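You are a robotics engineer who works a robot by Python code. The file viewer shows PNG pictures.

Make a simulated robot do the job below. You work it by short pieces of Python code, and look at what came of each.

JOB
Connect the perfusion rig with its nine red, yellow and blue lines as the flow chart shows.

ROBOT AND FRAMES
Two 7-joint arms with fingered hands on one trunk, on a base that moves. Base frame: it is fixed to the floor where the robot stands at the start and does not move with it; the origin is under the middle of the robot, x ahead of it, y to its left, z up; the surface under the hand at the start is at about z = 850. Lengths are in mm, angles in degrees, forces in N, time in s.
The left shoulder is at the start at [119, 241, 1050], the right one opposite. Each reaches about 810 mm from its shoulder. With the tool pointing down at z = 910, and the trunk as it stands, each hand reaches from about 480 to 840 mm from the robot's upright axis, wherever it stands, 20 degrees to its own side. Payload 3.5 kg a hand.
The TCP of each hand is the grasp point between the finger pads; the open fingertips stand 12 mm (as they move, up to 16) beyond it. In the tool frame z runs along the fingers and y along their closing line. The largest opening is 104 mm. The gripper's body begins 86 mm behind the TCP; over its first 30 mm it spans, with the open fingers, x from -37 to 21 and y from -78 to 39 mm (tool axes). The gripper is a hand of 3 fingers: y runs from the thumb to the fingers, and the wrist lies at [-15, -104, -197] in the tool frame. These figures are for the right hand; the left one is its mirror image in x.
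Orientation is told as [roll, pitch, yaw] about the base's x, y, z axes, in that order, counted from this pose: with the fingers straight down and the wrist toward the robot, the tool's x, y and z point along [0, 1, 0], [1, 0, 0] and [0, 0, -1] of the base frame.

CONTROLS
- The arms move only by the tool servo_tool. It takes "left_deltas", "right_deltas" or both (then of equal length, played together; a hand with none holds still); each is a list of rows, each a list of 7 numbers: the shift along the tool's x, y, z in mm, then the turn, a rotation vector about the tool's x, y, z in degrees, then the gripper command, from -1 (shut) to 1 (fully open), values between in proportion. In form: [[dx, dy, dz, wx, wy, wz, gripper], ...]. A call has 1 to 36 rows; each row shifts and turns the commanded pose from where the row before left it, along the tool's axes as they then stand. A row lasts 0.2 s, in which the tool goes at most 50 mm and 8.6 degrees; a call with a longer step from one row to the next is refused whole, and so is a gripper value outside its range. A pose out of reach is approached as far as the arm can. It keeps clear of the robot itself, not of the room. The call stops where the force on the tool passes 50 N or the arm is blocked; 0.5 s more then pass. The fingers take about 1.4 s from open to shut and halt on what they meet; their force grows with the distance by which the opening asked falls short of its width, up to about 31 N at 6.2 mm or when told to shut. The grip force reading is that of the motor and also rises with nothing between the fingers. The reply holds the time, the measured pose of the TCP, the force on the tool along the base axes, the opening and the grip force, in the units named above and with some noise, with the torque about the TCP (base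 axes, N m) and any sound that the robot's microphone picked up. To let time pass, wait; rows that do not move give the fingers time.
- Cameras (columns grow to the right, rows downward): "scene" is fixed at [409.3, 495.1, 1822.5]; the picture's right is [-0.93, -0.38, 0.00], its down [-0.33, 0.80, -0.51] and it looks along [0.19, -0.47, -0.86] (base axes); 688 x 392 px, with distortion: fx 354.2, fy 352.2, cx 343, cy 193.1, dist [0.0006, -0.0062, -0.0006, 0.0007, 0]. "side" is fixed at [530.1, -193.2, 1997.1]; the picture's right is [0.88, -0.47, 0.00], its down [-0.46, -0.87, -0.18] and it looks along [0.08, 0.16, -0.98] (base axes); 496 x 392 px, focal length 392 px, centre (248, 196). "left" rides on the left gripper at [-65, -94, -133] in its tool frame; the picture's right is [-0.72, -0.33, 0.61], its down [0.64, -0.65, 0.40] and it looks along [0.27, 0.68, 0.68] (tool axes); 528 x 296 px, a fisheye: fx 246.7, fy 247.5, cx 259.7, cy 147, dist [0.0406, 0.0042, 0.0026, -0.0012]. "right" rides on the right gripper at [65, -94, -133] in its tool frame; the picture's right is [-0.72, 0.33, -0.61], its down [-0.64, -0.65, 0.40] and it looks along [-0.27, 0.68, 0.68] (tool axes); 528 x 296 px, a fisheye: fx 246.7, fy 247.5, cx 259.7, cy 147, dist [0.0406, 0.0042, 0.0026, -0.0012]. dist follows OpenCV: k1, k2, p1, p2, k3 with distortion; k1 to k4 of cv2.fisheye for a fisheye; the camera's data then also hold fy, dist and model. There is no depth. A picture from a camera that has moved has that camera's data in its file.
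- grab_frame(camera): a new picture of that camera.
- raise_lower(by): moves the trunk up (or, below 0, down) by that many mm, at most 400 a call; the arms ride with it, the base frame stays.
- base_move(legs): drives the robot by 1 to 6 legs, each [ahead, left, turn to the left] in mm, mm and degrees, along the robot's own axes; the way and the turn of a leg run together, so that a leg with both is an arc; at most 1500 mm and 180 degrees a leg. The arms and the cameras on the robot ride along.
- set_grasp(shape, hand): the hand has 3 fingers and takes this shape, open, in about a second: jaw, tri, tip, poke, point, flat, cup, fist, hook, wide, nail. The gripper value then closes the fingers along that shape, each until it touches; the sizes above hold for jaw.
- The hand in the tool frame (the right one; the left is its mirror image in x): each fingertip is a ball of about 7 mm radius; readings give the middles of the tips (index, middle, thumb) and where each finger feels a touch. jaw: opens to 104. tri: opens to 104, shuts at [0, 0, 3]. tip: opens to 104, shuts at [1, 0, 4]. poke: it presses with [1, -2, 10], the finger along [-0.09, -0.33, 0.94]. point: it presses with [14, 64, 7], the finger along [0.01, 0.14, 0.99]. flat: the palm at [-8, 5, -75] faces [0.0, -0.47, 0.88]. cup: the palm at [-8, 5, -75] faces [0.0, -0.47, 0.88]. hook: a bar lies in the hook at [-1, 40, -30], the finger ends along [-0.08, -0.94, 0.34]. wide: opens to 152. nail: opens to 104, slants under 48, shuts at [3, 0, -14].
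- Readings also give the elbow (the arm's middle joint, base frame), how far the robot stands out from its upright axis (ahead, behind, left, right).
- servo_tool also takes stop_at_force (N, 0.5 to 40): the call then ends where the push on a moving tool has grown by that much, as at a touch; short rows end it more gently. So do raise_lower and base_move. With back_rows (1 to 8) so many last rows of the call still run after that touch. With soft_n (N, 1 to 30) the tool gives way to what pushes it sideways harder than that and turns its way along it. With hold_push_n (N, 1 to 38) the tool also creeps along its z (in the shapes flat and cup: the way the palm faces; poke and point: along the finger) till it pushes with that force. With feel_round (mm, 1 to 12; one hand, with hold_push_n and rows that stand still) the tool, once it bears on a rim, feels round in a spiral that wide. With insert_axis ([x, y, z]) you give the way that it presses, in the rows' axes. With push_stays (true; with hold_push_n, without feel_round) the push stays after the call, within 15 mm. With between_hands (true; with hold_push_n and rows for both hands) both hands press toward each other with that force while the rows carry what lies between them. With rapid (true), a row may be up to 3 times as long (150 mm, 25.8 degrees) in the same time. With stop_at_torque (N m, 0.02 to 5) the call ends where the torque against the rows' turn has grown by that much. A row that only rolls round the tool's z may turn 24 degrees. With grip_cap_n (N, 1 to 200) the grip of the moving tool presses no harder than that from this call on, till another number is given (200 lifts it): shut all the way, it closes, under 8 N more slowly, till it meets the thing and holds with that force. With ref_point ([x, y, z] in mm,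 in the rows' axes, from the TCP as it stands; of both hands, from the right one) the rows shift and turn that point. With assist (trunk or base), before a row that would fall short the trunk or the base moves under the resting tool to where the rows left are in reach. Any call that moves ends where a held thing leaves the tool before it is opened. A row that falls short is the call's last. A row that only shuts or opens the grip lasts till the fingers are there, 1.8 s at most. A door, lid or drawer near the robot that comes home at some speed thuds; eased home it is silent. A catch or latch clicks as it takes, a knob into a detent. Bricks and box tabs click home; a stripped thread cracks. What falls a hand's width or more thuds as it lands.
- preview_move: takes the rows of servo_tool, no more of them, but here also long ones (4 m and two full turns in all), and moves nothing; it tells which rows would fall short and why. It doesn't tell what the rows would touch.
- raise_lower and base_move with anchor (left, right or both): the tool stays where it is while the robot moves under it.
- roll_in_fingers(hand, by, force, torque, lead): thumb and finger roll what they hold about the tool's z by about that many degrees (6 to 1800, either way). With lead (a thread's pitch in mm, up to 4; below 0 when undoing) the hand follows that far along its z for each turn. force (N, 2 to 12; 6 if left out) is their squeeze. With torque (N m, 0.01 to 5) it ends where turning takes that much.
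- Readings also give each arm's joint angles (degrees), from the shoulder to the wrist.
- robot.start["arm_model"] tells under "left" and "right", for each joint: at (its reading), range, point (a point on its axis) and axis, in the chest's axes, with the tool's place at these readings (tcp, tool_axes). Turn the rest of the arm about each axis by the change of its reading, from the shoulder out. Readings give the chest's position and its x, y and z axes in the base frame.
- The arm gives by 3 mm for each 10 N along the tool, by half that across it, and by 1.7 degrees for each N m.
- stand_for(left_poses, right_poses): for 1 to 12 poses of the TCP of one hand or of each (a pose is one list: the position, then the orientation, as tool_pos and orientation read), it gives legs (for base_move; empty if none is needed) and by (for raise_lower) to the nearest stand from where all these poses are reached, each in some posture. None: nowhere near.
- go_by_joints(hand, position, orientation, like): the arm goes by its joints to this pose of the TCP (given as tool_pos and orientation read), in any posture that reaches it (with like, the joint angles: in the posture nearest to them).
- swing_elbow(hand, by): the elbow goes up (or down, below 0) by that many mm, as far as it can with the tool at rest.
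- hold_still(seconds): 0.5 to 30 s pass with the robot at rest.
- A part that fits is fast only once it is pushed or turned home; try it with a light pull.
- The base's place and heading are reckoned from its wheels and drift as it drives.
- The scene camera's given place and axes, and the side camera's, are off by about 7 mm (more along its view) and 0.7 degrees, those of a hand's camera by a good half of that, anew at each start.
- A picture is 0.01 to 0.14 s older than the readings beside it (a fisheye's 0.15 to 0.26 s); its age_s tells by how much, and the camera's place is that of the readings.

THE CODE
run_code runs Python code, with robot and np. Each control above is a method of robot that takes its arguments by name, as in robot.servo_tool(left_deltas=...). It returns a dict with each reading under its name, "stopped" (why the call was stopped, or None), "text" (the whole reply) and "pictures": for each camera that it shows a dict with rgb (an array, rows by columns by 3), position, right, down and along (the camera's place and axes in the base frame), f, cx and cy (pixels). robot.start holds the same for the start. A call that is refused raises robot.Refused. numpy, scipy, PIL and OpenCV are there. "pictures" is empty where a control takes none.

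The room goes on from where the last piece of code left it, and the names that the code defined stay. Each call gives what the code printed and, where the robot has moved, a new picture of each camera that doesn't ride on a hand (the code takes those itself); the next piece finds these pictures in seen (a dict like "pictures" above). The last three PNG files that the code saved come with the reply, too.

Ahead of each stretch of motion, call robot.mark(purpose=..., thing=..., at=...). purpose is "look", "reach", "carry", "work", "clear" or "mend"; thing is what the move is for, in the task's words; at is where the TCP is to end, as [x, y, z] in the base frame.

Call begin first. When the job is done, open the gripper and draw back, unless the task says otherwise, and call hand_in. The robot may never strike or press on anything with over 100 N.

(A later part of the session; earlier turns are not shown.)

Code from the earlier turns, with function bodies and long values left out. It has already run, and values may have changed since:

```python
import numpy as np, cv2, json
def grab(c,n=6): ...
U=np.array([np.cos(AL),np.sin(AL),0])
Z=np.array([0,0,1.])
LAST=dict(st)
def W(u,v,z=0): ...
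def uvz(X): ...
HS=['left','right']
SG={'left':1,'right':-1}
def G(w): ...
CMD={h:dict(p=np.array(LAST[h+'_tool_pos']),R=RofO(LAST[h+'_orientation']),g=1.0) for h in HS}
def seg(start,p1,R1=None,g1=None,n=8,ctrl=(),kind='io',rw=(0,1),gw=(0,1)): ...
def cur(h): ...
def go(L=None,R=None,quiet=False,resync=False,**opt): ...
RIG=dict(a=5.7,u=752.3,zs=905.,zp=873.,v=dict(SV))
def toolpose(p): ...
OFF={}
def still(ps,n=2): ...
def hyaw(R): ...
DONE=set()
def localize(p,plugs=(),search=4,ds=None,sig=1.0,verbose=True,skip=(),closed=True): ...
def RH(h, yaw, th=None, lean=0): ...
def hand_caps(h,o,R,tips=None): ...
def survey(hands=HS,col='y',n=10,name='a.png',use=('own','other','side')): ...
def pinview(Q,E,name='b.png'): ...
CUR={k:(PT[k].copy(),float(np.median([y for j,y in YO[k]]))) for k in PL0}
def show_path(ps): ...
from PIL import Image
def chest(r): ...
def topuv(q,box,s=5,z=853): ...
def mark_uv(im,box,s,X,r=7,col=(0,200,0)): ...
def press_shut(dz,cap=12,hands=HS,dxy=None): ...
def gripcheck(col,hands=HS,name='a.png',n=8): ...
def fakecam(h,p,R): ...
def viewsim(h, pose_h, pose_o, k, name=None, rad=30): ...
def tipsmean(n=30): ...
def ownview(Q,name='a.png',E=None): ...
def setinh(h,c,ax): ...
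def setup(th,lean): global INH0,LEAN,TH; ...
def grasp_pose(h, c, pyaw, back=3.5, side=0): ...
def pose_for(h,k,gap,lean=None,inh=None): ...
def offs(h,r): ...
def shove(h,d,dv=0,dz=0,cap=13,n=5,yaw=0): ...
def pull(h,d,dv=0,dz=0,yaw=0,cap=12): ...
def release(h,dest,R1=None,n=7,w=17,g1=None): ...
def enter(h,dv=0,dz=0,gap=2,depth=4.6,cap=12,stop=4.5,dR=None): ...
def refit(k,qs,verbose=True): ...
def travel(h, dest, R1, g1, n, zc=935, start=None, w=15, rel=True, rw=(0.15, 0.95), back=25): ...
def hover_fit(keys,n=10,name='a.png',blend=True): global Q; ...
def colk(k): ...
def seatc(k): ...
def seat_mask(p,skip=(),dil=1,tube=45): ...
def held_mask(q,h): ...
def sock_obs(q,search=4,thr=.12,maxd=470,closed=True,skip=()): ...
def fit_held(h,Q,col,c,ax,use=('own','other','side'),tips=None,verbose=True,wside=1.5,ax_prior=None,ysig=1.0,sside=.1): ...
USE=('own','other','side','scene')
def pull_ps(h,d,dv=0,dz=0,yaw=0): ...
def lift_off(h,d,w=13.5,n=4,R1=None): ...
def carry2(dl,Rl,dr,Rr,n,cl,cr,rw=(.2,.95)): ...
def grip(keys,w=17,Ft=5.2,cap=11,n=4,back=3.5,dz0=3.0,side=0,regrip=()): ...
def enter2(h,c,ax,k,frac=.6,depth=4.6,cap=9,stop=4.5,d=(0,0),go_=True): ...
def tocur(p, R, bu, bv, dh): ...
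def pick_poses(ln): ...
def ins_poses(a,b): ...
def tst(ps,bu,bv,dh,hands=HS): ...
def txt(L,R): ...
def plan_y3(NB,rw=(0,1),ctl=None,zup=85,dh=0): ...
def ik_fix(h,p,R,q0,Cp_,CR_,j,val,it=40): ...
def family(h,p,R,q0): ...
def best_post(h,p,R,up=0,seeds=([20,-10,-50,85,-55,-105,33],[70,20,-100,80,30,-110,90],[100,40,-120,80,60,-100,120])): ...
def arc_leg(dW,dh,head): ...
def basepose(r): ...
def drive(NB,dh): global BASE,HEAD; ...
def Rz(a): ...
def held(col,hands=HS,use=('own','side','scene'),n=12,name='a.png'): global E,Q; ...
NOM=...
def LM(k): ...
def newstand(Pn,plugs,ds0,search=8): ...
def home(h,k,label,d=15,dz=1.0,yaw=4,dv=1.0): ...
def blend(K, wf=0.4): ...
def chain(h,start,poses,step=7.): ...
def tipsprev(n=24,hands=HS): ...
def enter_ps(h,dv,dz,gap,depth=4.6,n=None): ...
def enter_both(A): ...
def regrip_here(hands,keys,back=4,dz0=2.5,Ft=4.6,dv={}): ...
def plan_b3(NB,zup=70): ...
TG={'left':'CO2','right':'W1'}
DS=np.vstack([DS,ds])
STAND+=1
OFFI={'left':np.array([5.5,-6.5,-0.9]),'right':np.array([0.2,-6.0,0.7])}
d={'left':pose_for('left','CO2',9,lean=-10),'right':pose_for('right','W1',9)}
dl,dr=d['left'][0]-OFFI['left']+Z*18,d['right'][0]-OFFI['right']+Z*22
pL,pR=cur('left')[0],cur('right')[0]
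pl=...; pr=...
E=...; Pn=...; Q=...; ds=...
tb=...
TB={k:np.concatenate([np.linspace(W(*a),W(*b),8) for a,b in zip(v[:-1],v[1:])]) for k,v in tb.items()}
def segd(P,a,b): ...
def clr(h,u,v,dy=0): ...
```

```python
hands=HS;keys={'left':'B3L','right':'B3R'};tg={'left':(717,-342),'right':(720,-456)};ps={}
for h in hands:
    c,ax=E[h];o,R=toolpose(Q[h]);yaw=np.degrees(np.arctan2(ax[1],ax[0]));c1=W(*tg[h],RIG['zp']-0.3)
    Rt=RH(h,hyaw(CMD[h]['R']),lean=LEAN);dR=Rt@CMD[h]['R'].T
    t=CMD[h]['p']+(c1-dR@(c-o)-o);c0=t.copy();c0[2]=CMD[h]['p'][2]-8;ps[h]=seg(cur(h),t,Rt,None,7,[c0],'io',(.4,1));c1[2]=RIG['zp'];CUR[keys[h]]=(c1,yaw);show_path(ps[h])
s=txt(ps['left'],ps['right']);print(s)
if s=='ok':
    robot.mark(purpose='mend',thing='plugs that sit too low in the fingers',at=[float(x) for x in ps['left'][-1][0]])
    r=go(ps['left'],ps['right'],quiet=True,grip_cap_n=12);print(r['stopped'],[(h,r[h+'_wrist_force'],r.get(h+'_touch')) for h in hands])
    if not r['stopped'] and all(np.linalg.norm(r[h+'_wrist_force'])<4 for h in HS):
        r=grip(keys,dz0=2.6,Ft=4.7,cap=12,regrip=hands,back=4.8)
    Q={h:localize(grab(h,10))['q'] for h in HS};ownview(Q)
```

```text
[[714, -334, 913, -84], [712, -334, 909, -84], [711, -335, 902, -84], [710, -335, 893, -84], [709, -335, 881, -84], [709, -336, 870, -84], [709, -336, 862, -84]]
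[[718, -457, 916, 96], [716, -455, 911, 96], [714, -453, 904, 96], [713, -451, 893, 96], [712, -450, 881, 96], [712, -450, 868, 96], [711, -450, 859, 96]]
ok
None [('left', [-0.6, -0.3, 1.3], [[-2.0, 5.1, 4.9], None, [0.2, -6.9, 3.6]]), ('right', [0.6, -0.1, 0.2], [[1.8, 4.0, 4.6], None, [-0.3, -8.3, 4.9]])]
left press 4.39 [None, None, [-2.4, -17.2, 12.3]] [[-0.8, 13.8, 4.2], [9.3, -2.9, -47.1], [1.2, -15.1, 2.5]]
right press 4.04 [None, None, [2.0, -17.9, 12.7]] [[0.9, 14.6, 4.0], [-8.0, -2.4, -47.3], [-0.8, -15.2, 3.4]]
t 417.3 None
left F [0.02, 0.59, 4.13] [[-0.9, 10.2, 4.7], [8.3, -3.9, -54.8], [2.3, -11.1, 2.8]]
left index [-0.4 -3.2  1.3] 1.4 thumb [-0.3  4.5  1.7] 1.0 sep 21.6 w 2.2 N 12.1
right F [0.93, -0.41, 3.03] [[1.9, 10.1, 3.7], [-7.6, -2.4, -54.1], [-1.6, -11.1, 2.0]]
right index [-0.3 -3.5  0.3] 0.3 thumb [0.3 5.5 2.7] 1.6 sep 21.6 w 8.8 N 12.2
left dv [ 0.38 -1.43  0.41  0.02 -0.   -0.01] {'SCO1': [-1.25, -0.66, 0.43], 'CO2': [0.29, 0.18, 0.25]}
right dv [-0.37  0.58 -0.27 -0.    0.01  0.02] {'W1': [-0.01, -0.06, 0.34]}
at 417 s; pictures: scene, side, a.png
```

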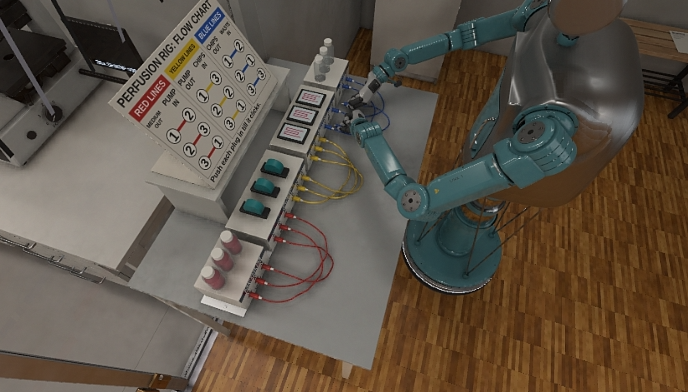

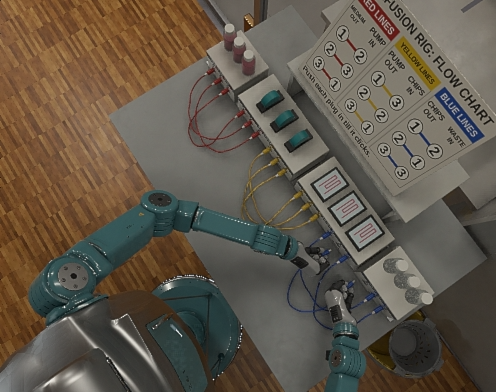

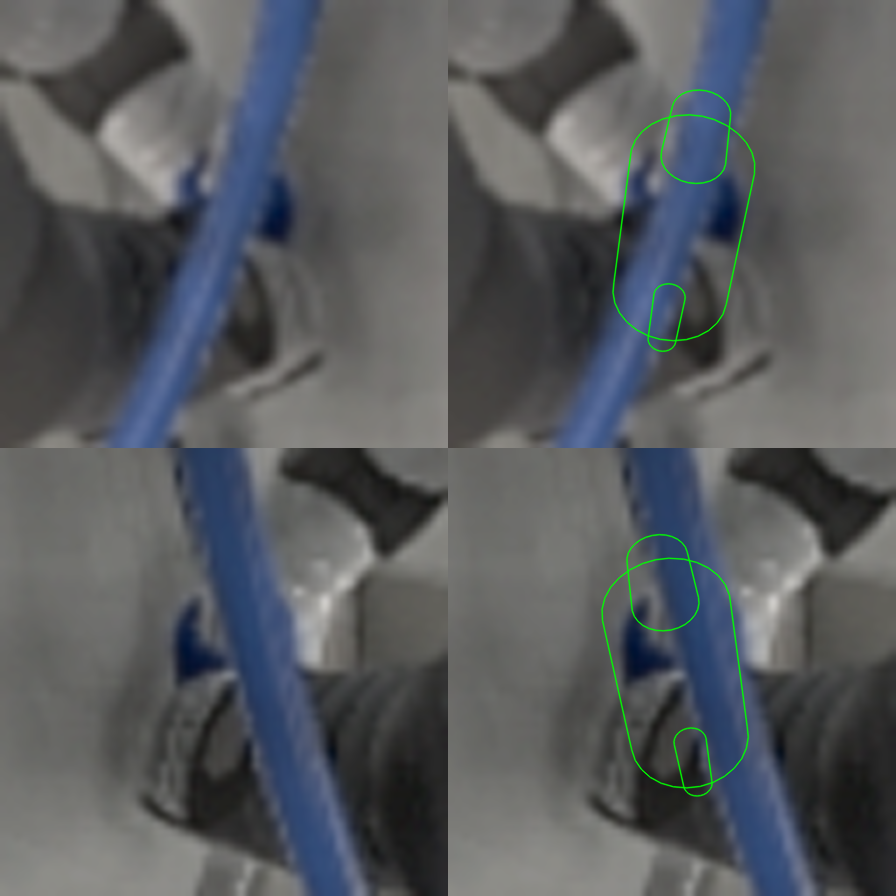

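```python
INH={'left':(np.array([0.8,-.8,6.8]),NOM['left'][1]),'right':(np.array([-0.8,-.8,6.8]),NOM['right'][1])}
OFFI={'left':np.array([6.4,-6.9,-0.6]),'right':np.array([1.0,-4.9,1.8])}
ps={}
for h in HS:
    p1,R1=pose_for(h,TG[h],7,lean=-10 if h=='left' else None);t=p1-OFFI[h]+(Z*22 if h=='right' else 0);ps[h]=still(seg(cur(h),t,R1,None,8,[cur(h)[0]+Z*(34 if h=='left' else 52)],'io',(0,.7)),2);show_path(ps[h])
s=txt(ps['left'],ps['right']);print(s)
robot.mark(purpose='carry',thing='blue line to CHIPS OUT 2 and WASTE IN 1',at=[float(x) for x in ps['left'][-1][0]])
r=go(ps['left'],ps['right'],quiet=True,grip_cap_n=12);print(r['stopped'],r.get('left_mean force'),r.get('right_mean force'))
for h in HS: offs(h,r)
Q,E,Ln=survey(HS,'b',n=14,use=USE);pinview(Q,{'left':E['left']});ownview(Q,'c.png')
```

```text
[[704, -335, 864, -86], [705, -334, 871, -86], [706, -334, 878, -85], [707, -334, 885, -85], [710, -334, 890, -84], [712, -334, 894, -84], [715, -333, 896, -84], [717, -333, 897, -84], [717, -333, 897, -84], [717, -333, 897, -84]]
[[713, -451, 864, 96], [713, -451, 874, 96], [714, -452, 886, 96], [715, -453, 897, 96], [717, -455, 905, 96], [718, -457, 911, 96], [720, -458, 914, 96], [722, -460, 916, 96], [722, -460, 916, 96], [722, -460, 916, 96]]
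ok
None [0.22, -0.01, -0.15] [-0.16, 0.36, -0.07]
left index [-0.5 -4.8 -0.8] 0.6 thumb [0.  5.9 1.1] -0.3 sep 22.6 w 3.5 N 5.4
right index [-0.4 -3.7 -0.4] -0.3 thumb [0.5 6.1 0. ] -0.1 sep 22.0 w 8.8 N 5.7
left dv [ 0.53 -1.08 -0.18  0.09  0.02 -0.01] {'SCO1': [-0.6, -0.22, 0.47], 'W1': [0.06, 0.01, 0.12]}
right dv [-0.1  -0.    0.44  0.05 -0.01 -0.02] {'CO2': [-0.08, 0.08, 0.26], 'SCO3': [0.26, -0.15, 0.3], 'W1': [0.38, 0.42, 0.42], 'SW2': [-0.24, -0.13, 0.3]}
left rigid prediction [-6.8  0.   0.3]
left in tool [ 2.9 -1.1  7.9] yaw -2.0 pitch -2.2 tips above axis 0.4 along -4.7 e 0.88 ['own', 'other', 'side', 'scene'] shifts [ 0.25  0.07  0.02 -0.05  0.14  0.1  -0.18  0.16]
   tip-socket CO2 [-4.6 -0.  -0. ] off [ 6.5 -6.5 -0.5]
right rigid prediction [-7.  -0.1 22.8]
right in tool [-3.1  0.9  8.6] yaw -0.0 pitch -3.0 tips above axis 0.5 along -6.2 e 0.78 ['own', 'other', 'side', 'scene'] shifts [ 0.47 -0.46  0.06  0.03  0.05  0.07 -0.21 -0.26]
   tip-socket W1 [-4.1  1.7 21.9] off [ 1.  -4.8  2.2]
at 419 s; pictures: scene, side, a.png, b.png, c.png
```

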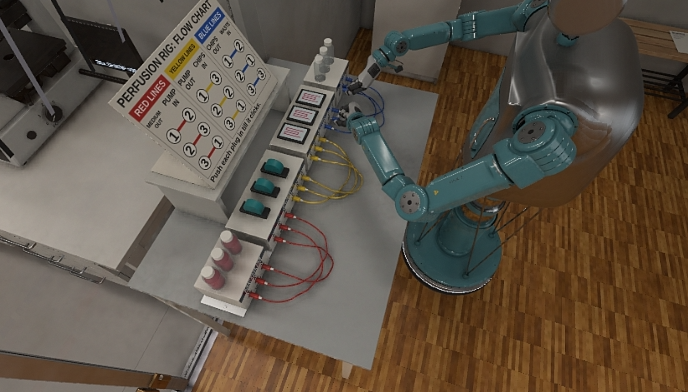

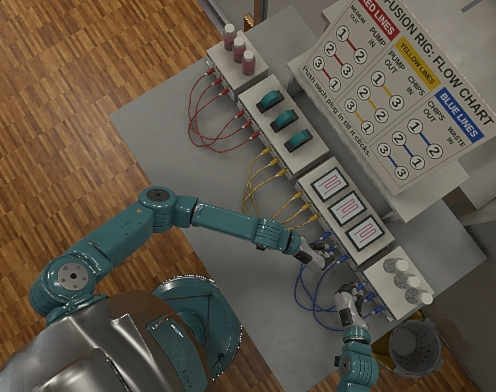

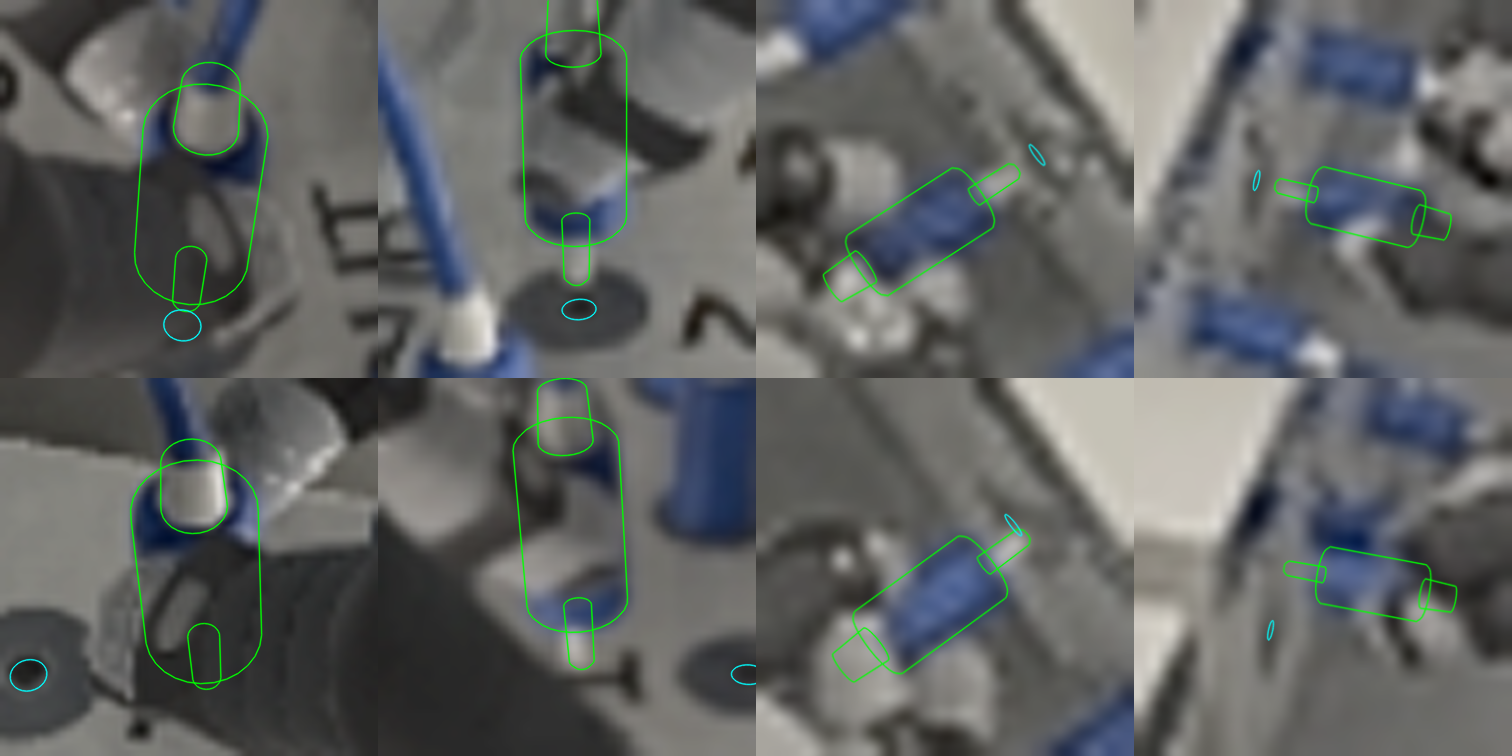

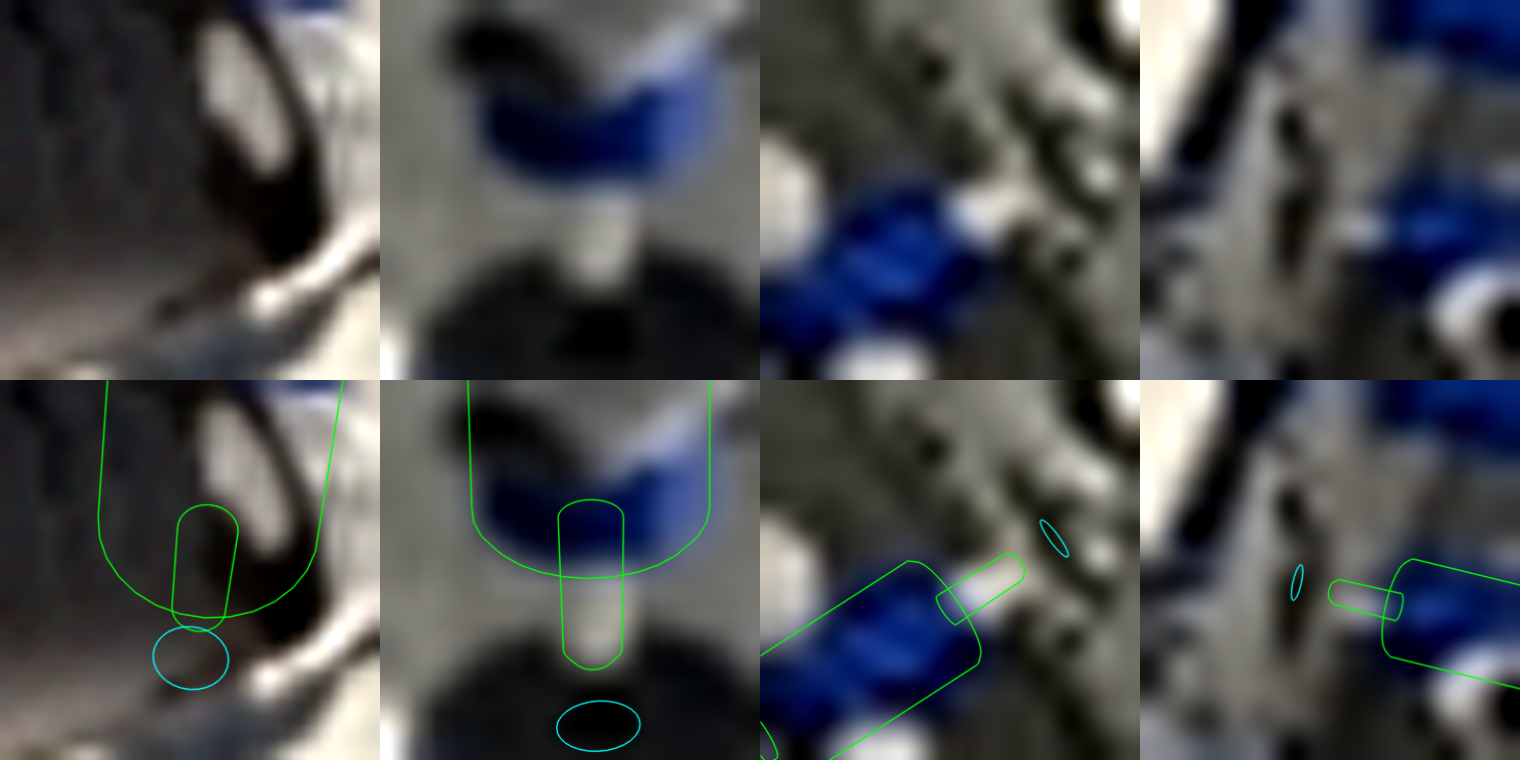

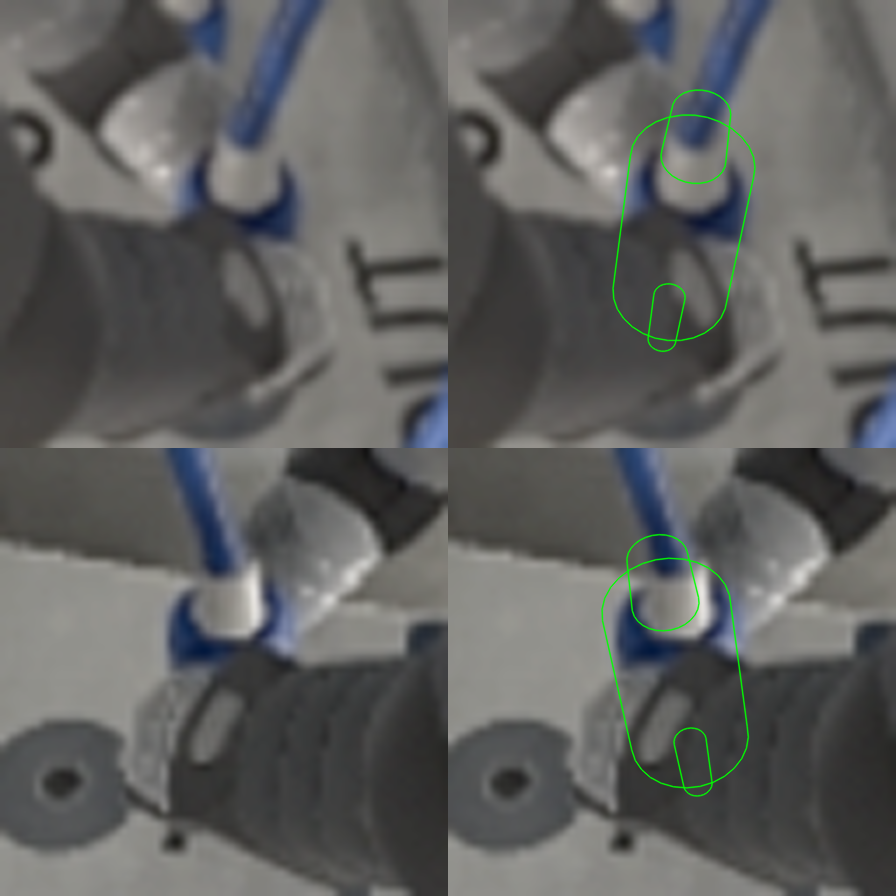

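```python
robot.mark(purpose='work',thing='blue line plug into CHIPS OUT 2',at=[float(x) for x in CMD['left']['p']+U*9])
for h in HS: setinh(h,*E[h])
ER=E['right'];QR=Q['right']
r=enter('left',0.0,-0.1,4.6,cap=12)
Q,E,Ln=survey(['left'],'b',n=10,use=USE);pinview(Q,E)
```

```text
t 421.5 None
left moved [ 8.8  0.7 -1.2] F [-2.5  0.8  0.5] [[-3.4, 9.8, 4.1], [7.8, -2.1, -57.4], [1.9, -11.4, 2.6]] None
left index [ 1.6 -4.5 -0.3] -0.6 thumb [-0.3  5.3  1.1] 0.1 sep 21.9 w 2.3 N 12.2
left dv [-0.56 -2.12 -0.79  0.13  0.04 -0.07] {'SCO1': [-0.62, -0.12, 0.47], 'W1': [0.07, -0.01, 0.12]}
right dv [-0.13 -0.19  0.47  0.06 -0.01 -0.01] {'SCO3': [0.19, -0.03, 0.3], 'W1': [0.35, 0.45, 0.46], 'SW2': [-0.23, -0.11, 0.3]}
left rigid prediction [ 3.6 -0.3  0.3]
left in tool [ 2.3 -1.9  7.5] yaw 4.1 pitch -3.8 tips above axis 0.6 along -5.2 e 1.17 ['own', 'other', 'side', 'scene'] shifts [ 0.57  0.64  0.05 -0.03 -0.02  0.16 -0.07 -0.19]
   tip-socket CO2 [ 2.8  2.7 -0.6] off [ 5.5 -7.  -0.1]
at 422 s; pictures: scene, side, a.png, b.png
```

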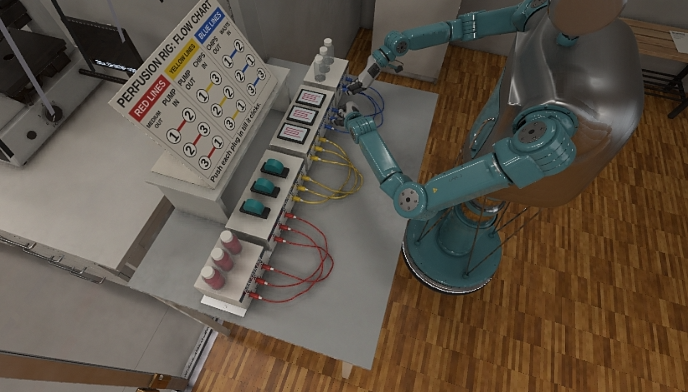

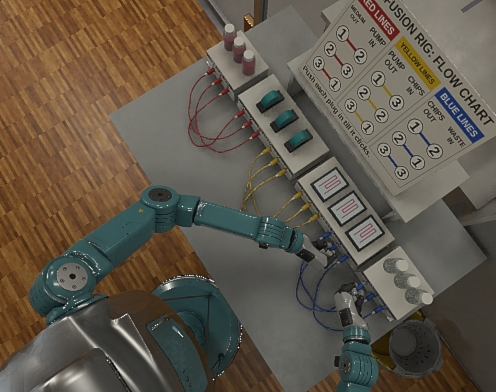

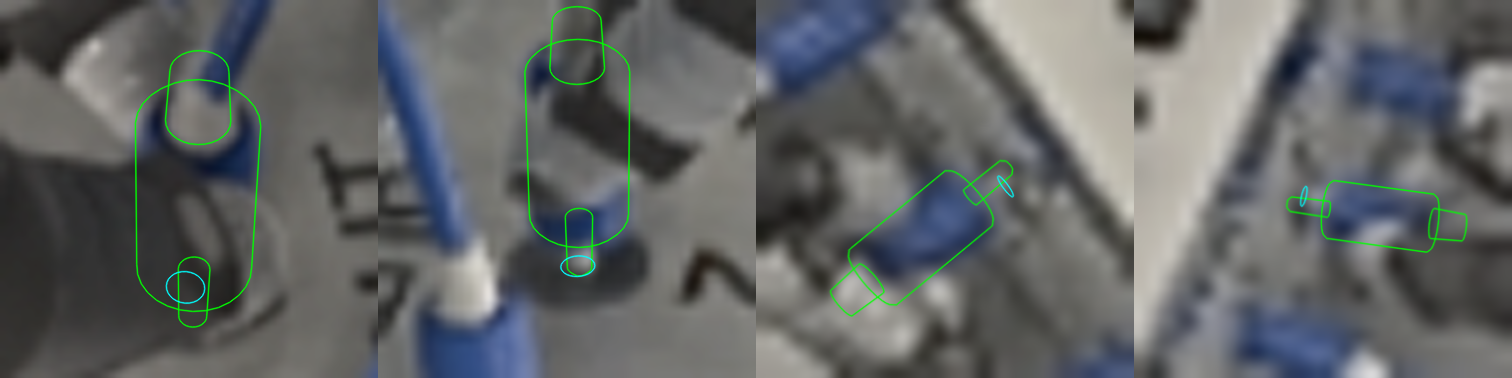

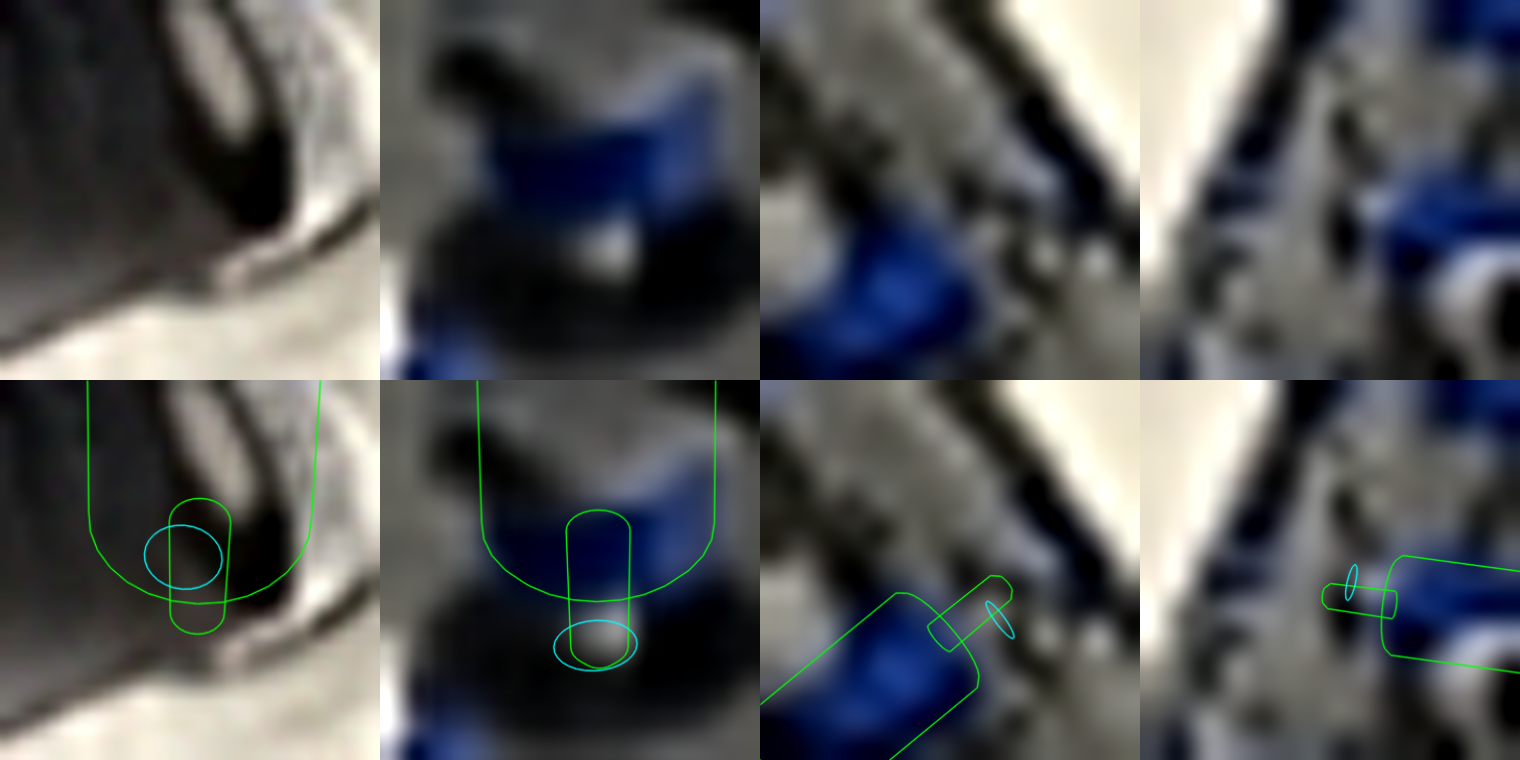

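```python
r=home('left','CO2','blue line plug in CHIPS OUT 2',d=15,dz=0.8,dv=0.7)
```

```text
t 423.1 None HEARD snap
left moved [ 8.2 -0.6  0.6] F [-15.9   1.2   0.1] [[-0.2, 10.2, 4.6], [7.8, -2.1, -57.4], [-1.6, -11.0, 2.1]]
left index [-1.1 -4.3 -0.7] 1.0 thumb [0.  5.4 1.7] 0.3 sep 21.4 w 2.1 N 14.2
t 424.8 None HEARD None
left moved [-3.3  0.7 -0.1] F [ 2.7  1.3 -0.7]
left index [ 1.7 -4.  -0.4] -0.8 thumb [-1.6  4.3  1. ] 1.1 sep 21.8 w 2.2 N 12.2
DONE CO2
at 425 s; pictures: scene, side
```

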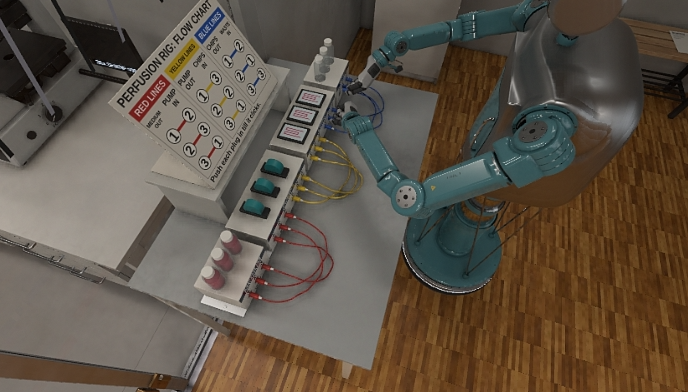

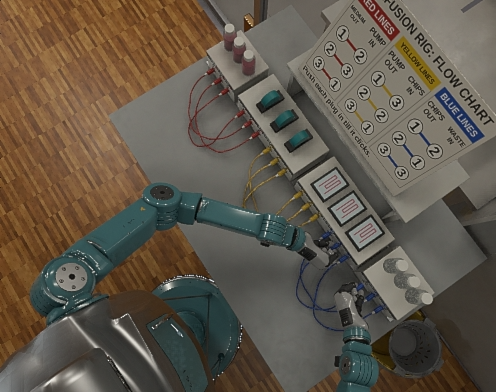

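```python
p1=CMD['right']['p']+W(-1.0,-1.3,-22.0)
pl=lift_off('left',W(-18,8,34),n=5,R1=RH('left',RIG['a']-90,lean=-4.5))
pr=[cur('right')]+seg(cur('right'),p1,None,None,4)
pl=still(pl,2);pr=still(pr,3)
s=txt(pl,pr);print(s)
if s=='ok':
    robot.mark(purpose='carry',thing='blue line plug to WASTE IN 1',at=[float(x) for x in p1])
    r=go(pl,pr,quiet=True,grip_cap_n=12);print(r['stopped'],r.get('heard'),r.get('right_mean force'),r.get('left_mean force'));offs('right',r)
    Q,E,Ln=survey(['right'],'b',n=14,use=USE);pinview(Q,E)
```

```text
ok
None None [0.11, 0.15, 0.18] [0.03, 0.23, 0.3]
right index [-1.3 -4.5 -0.2] -0.7 thumb [0.7 3.8 0.2] 0.3 sep 21.1 w 8.9 N 5.7
left dv [-0.49 -1.1   0.49  0.02 -0.   -0.04] {'SCO1': [-0.69, 0.69, 0.39], 'SCO2': [0.54, -0.45, 0.3], 'SCO3': [-0.22, -0.23, 0.3], 'W1': [0.08, 0.17, 0.26]}
right dv [-0.26  0.76 -0.67  0.03  0.02  0.01] {'SCO1': [1.23, 0.12, 0.43], 'SCO2': [-0.33, -0.0, 0.3], 'SW2': [-0.04, -0.08, 0.3]}
right rigid prediction [-4.8  0.4 -1.1]
right in tool [-3.6  0.7  8. ] yaw 2.7 pitch -1.6 tips above axis -0.0 along -6.1 e 0.77 ['own', 'other', 'side', 'scene'] shifts [ 0.5  -0.32  0.02 -0.01  0.12  0.03 -0.06 -0.04]
   tip-socket W1 [-4.9  1.2  0.3] off [ 1.2 -4.8  1.3]
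at 427 s; pictures: scene, side, a.png, b.png
```

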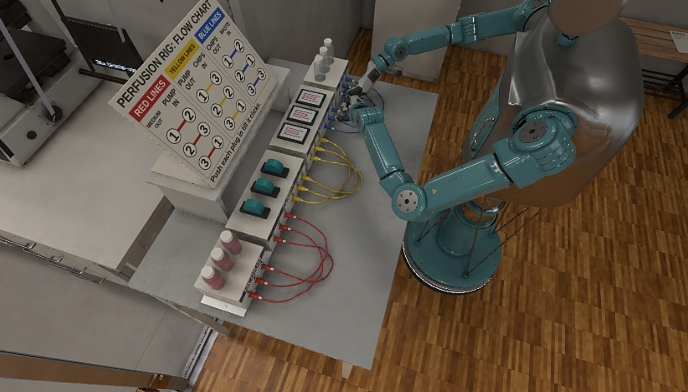

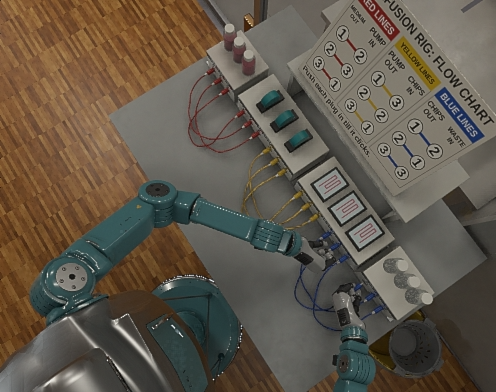

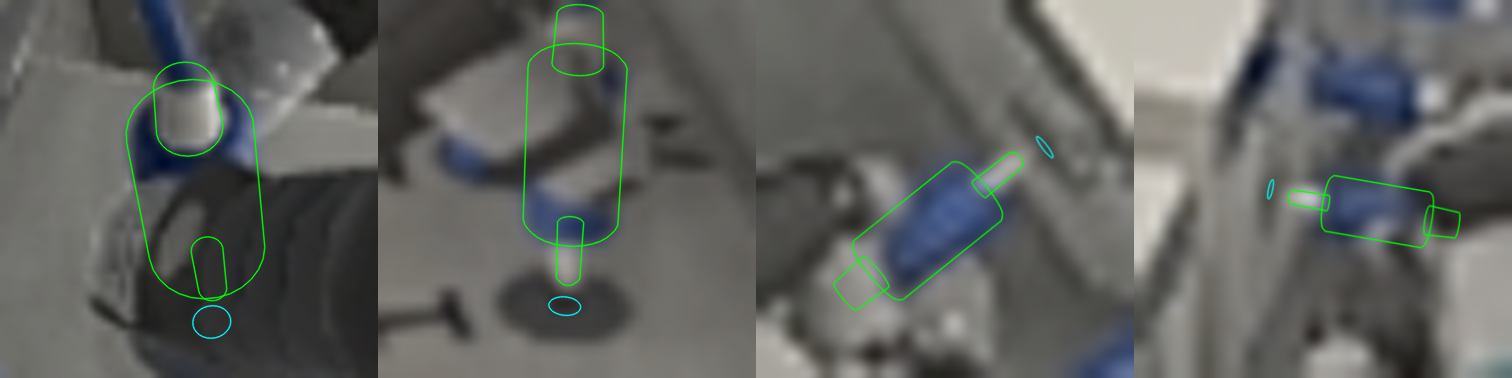

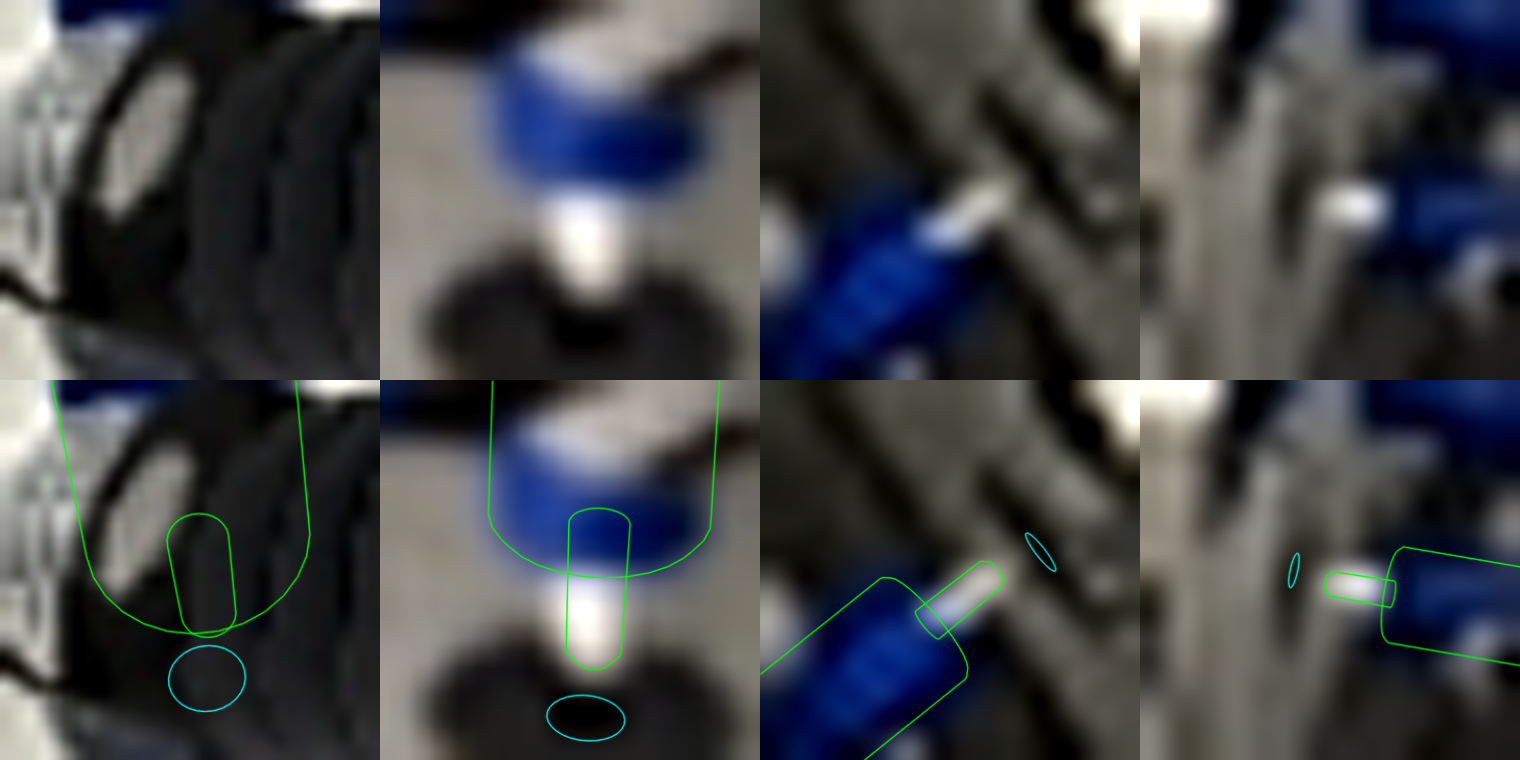

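```python
robot.mark(purpose='work',thing='blue line plug into WASTE IN 1',at=[float(x) for x in CMD['right']['p']+U*9.4])
setinh('right',*E['right'])
r=enter('right',-0.9,-0.2,4.8,cap=12)
Q,E,Ln=survey(['right'],'b',n=10,use=USE);pinview(Q,E)
```

```text
t 429.5 None
right moved [ 8.2 -0.1  1.2] F [-2.9  0.3  0.2] [[0.6, 9.9, 2.8], [-8.3, -1.7, -59.0], [-0.4, -10.2, 2.8]] None
right index [-0.8 -3.5  0.5] 0.1 thumb [0.1 4.  0.6] 0.2 sep 20.1 w 8.9 N 11.3
left dv [-0.72 -0.4   0.3   0.01  0.   -0.05] {'SCO1': [-0.66, 0.63, 0.41], 'SCO2': [0.52, -0.34, 0.3], 'SCO3': [-0.13, -0.06, 0.3]}
right dv [ 1.26  0.65 -0.52  0.11  0.01 -0.09] {'SCO1': [1.45, 0.24, 0.43], 'SCO2': [-0.71, 0.17, 0.3], 'SCO3': [0.6, 0.08, 0.3], 'SW2': [-0.24, -0.2, 0.3]}
right rigid prediction [3.  0.4 1.1]
right in tool [-3.2  0.1  8.1] yaw -3.6 pitch -4.1 tips above axis 0.9 along -6.1 e 0.84 ['own', 'other', 'side', 'scene'] shifts [-0.16  0.6  -0.07  0.03 -0.13  0.    0.07  0.15]
   tip-socket W1 [ 2.7 -2.5 -0.2] off [-0.3 -4.8  2.3]
at 430 s; pictures: scene, side, a.png, b.png
```

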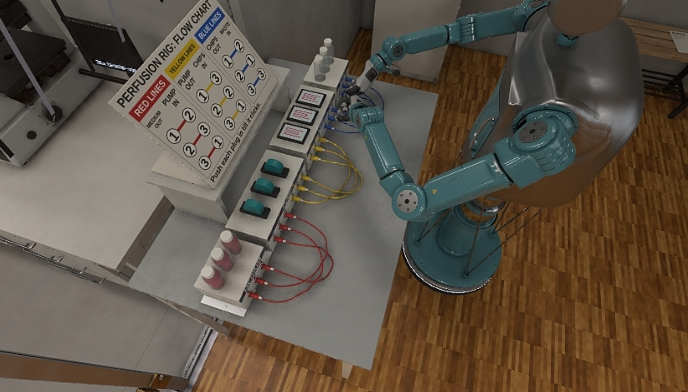

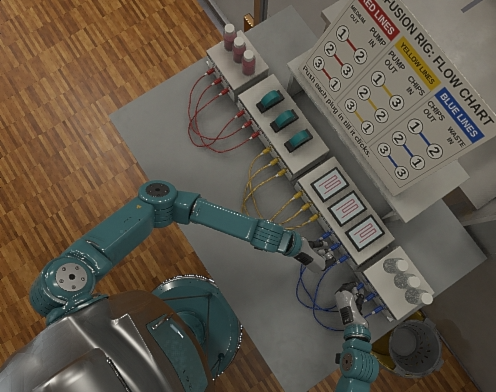

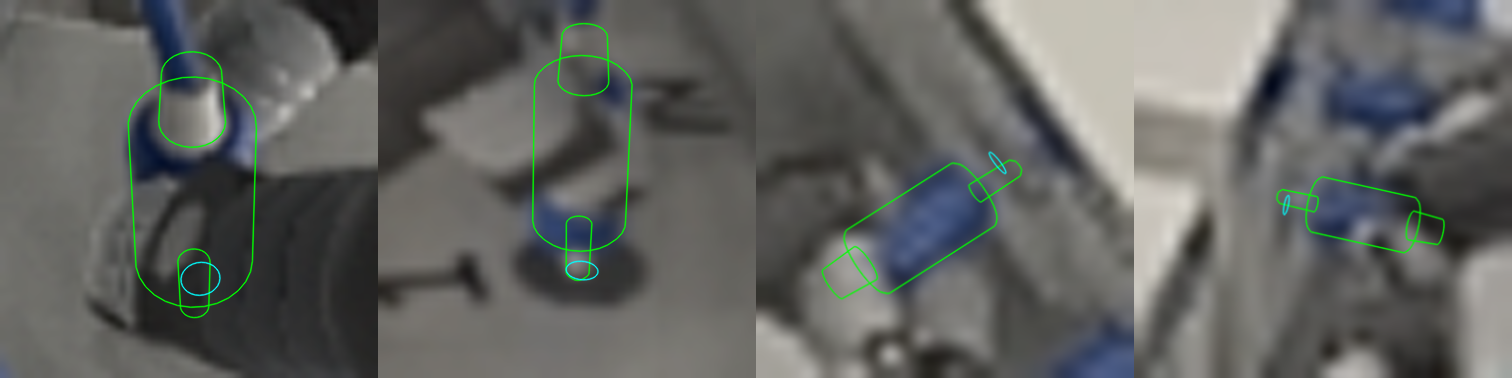

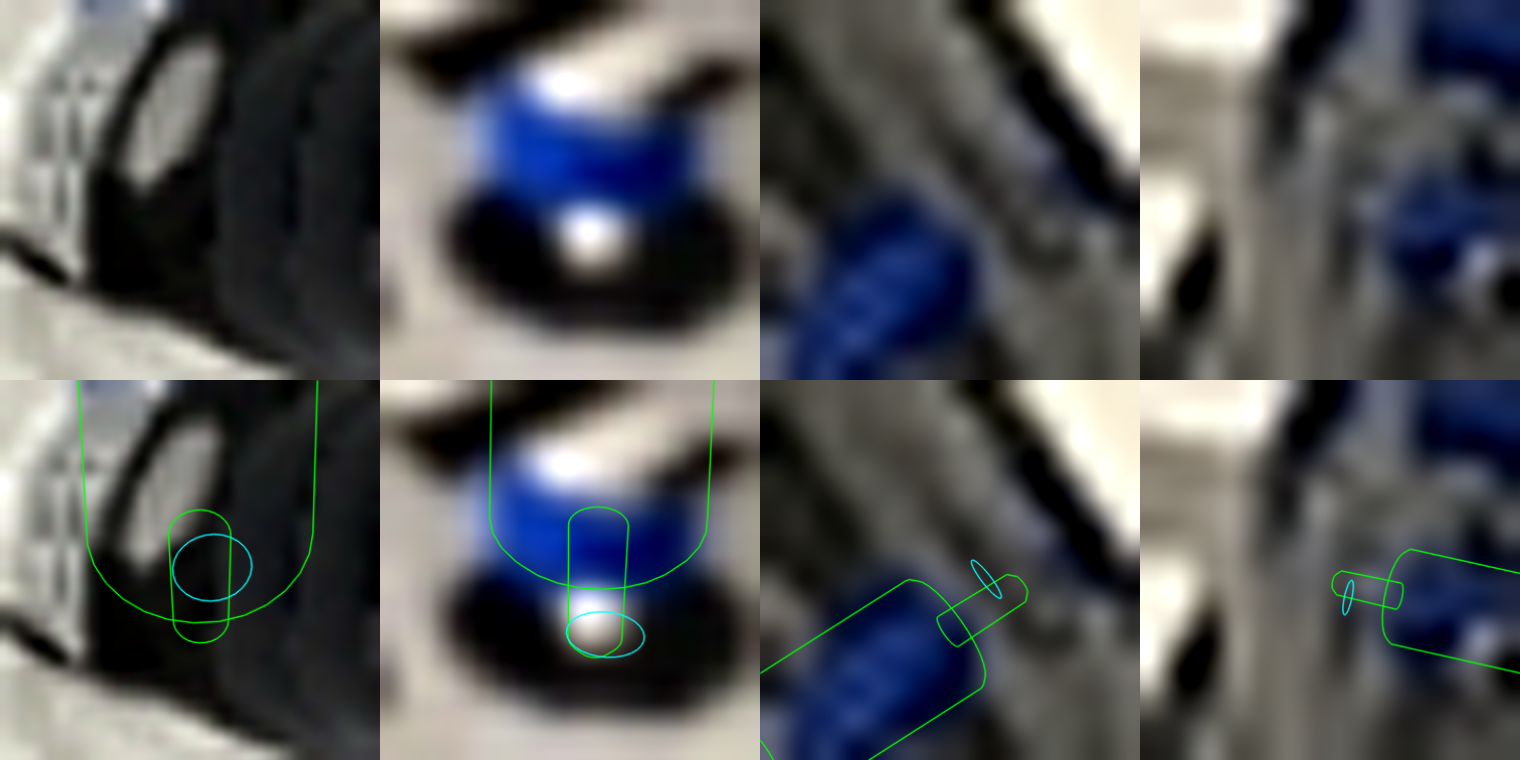

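```python
r=home('right','W1','blue line plug in WASTE IN 1',d=15,dz=0.9)
print(len(DONE))
```

```text
t 431.2 None HEARD snap
right moved [9.3 0.7 0.3] F [-15.2  -0.1  -0.4] [[0.6, 9.9, 2.8], [-8.3, -1.7, -59.0], [2.2, -11.6, 2.5]]
right index [ 0.6 -3.9 -0.1] 0.7 thumb [-1.5  5.5  0.8] -1.0 sep 21.6 w 9.5 N 14.2
t 432.4 None HEARD None
right moved [-4.6 -0.6 -0.7] F [ 1.8 -0.7 -1.5]
right index [-0.5 -4.1 -0.8] -0.6 thumb [0.2 5.2 0.2] -0.2 sep 21.6 w 7.6 N 12.3
DONE W1
18
at 432 s; pictures: scene, side
```

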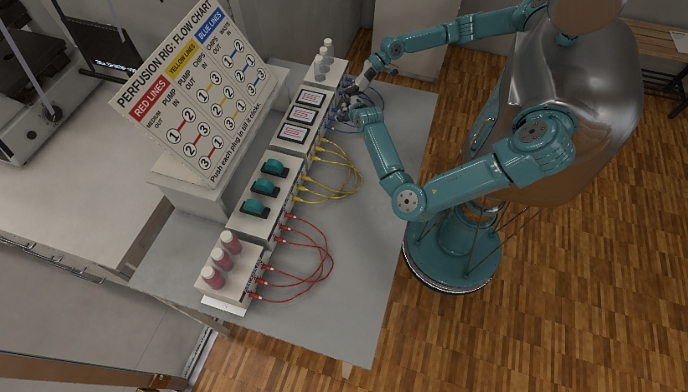

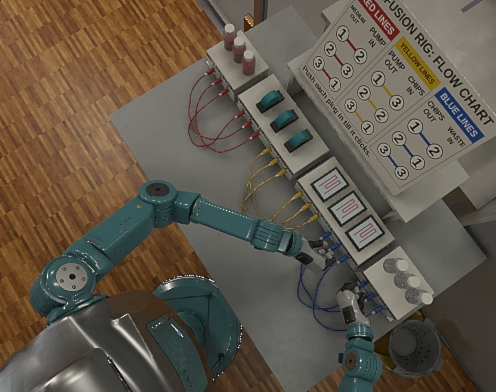

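```python
from PIL import Image
a=grab('right',4);b=grab('left',4)
def arr(x):
    return x['rgb'] if isinstance(x,dict) else x
im=np.vstack([np.asarray(arr(b)),np.asarray(arr(a))]).astype(float)
im=np.clip(255*(im/255)**0.6,0,255).astype(np.uint8)
Image.fromarray(im).resize((im.shape[1]*2,im.shape[0]*2),Image.LANCZOS).save('hands.png')
for h in ('left','right'):
    p,R_,g=cur(h);print(h,uvz(p).round(1),g,LAST[h+'_orientation'],'axes',[uvz(R_[:,i]).round(2) for i in range(3)])
pL,RL,gL=cur('left');pR,RR,gR=cur('right')
uL=uvz(pL);uR=uvz(pR)
destR=W(600,uR[1]-15,1000);destL=W(600,uL[1]+25,1000)
a=[(pR,RR,G(14))]
pr=a+seg(a[0],destR,None,G(60),9,[pR+W(-3,0,45),pR+W(-10,0,90)],'io',(0,1),(.5,1))
pl=[cur('left')]+seg(cur('left'),destL,None,G(60),9,[pL+W(-10,0,55)],'io',(0,1),(.4,1))
print(txt(pl,pr))
for x,y in zip(pl,pr):print(uvz(x[0]).round(1),round(x[2],2),uvz(y[0]).round(1),round(y[2],2))
```

```text
left [ 710.2 -325.3  929.8] -0.7403846153846154 [45.3, -4.6, -83.9] axes [array([0.71, 0.06, 0.7 ]), array([ 0.  , -1.  ,  0.08]), array([ 0.71, -0.06, -0.7 ])]
right [ 732.6 -462.   893.3] -1.0 [-45.9, -4.8, 97.5] axes [array([-0.71,  0.04, -0.7 ]), array([-0.02,  1.  ,  0.08]), array([ 0.71,  0.07, -0.7 ])]
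ok
[ 710.2 -325.3  929.8] -0.74 [ 732.6 -462.   893.3] -0.73
[ 708.4 -325.1  937.3] -0.74 [ 731.8 -462.   902.9] -0.73
[ 704.2 -324.5  947.3] -0.74 [ 730.2 -462.1  916.1] -0.73
[ 696.7 -323.1  958.5] -0.74 [ 726.2 -462.4  932. ] -0.73
[ 685.1 -320.7  969.6] -0.7 [ 717.7 -463.2  949. ] -0.73
[ 669.4 -317.1  979.6] -0.49 [ 702.7 -464.8  965.2] -0.6
[ 650.8 -312.7  987.7] -0.28 [ 680.5 -467.3  978.9] -0.36
[ 631.4 -308.   993.7] -0.1 [ 652.9 -470.6  989.2] -0.15
[ 613.7 -303.7  997.6] 0.05 [ 624.3 -474.   996.1] 0.03
[ 600.  -300.3 1000. ] 0.15 [ 600. -477. 1000.] 0.15
at 432 s; pictures: scene, side, hands.png
```

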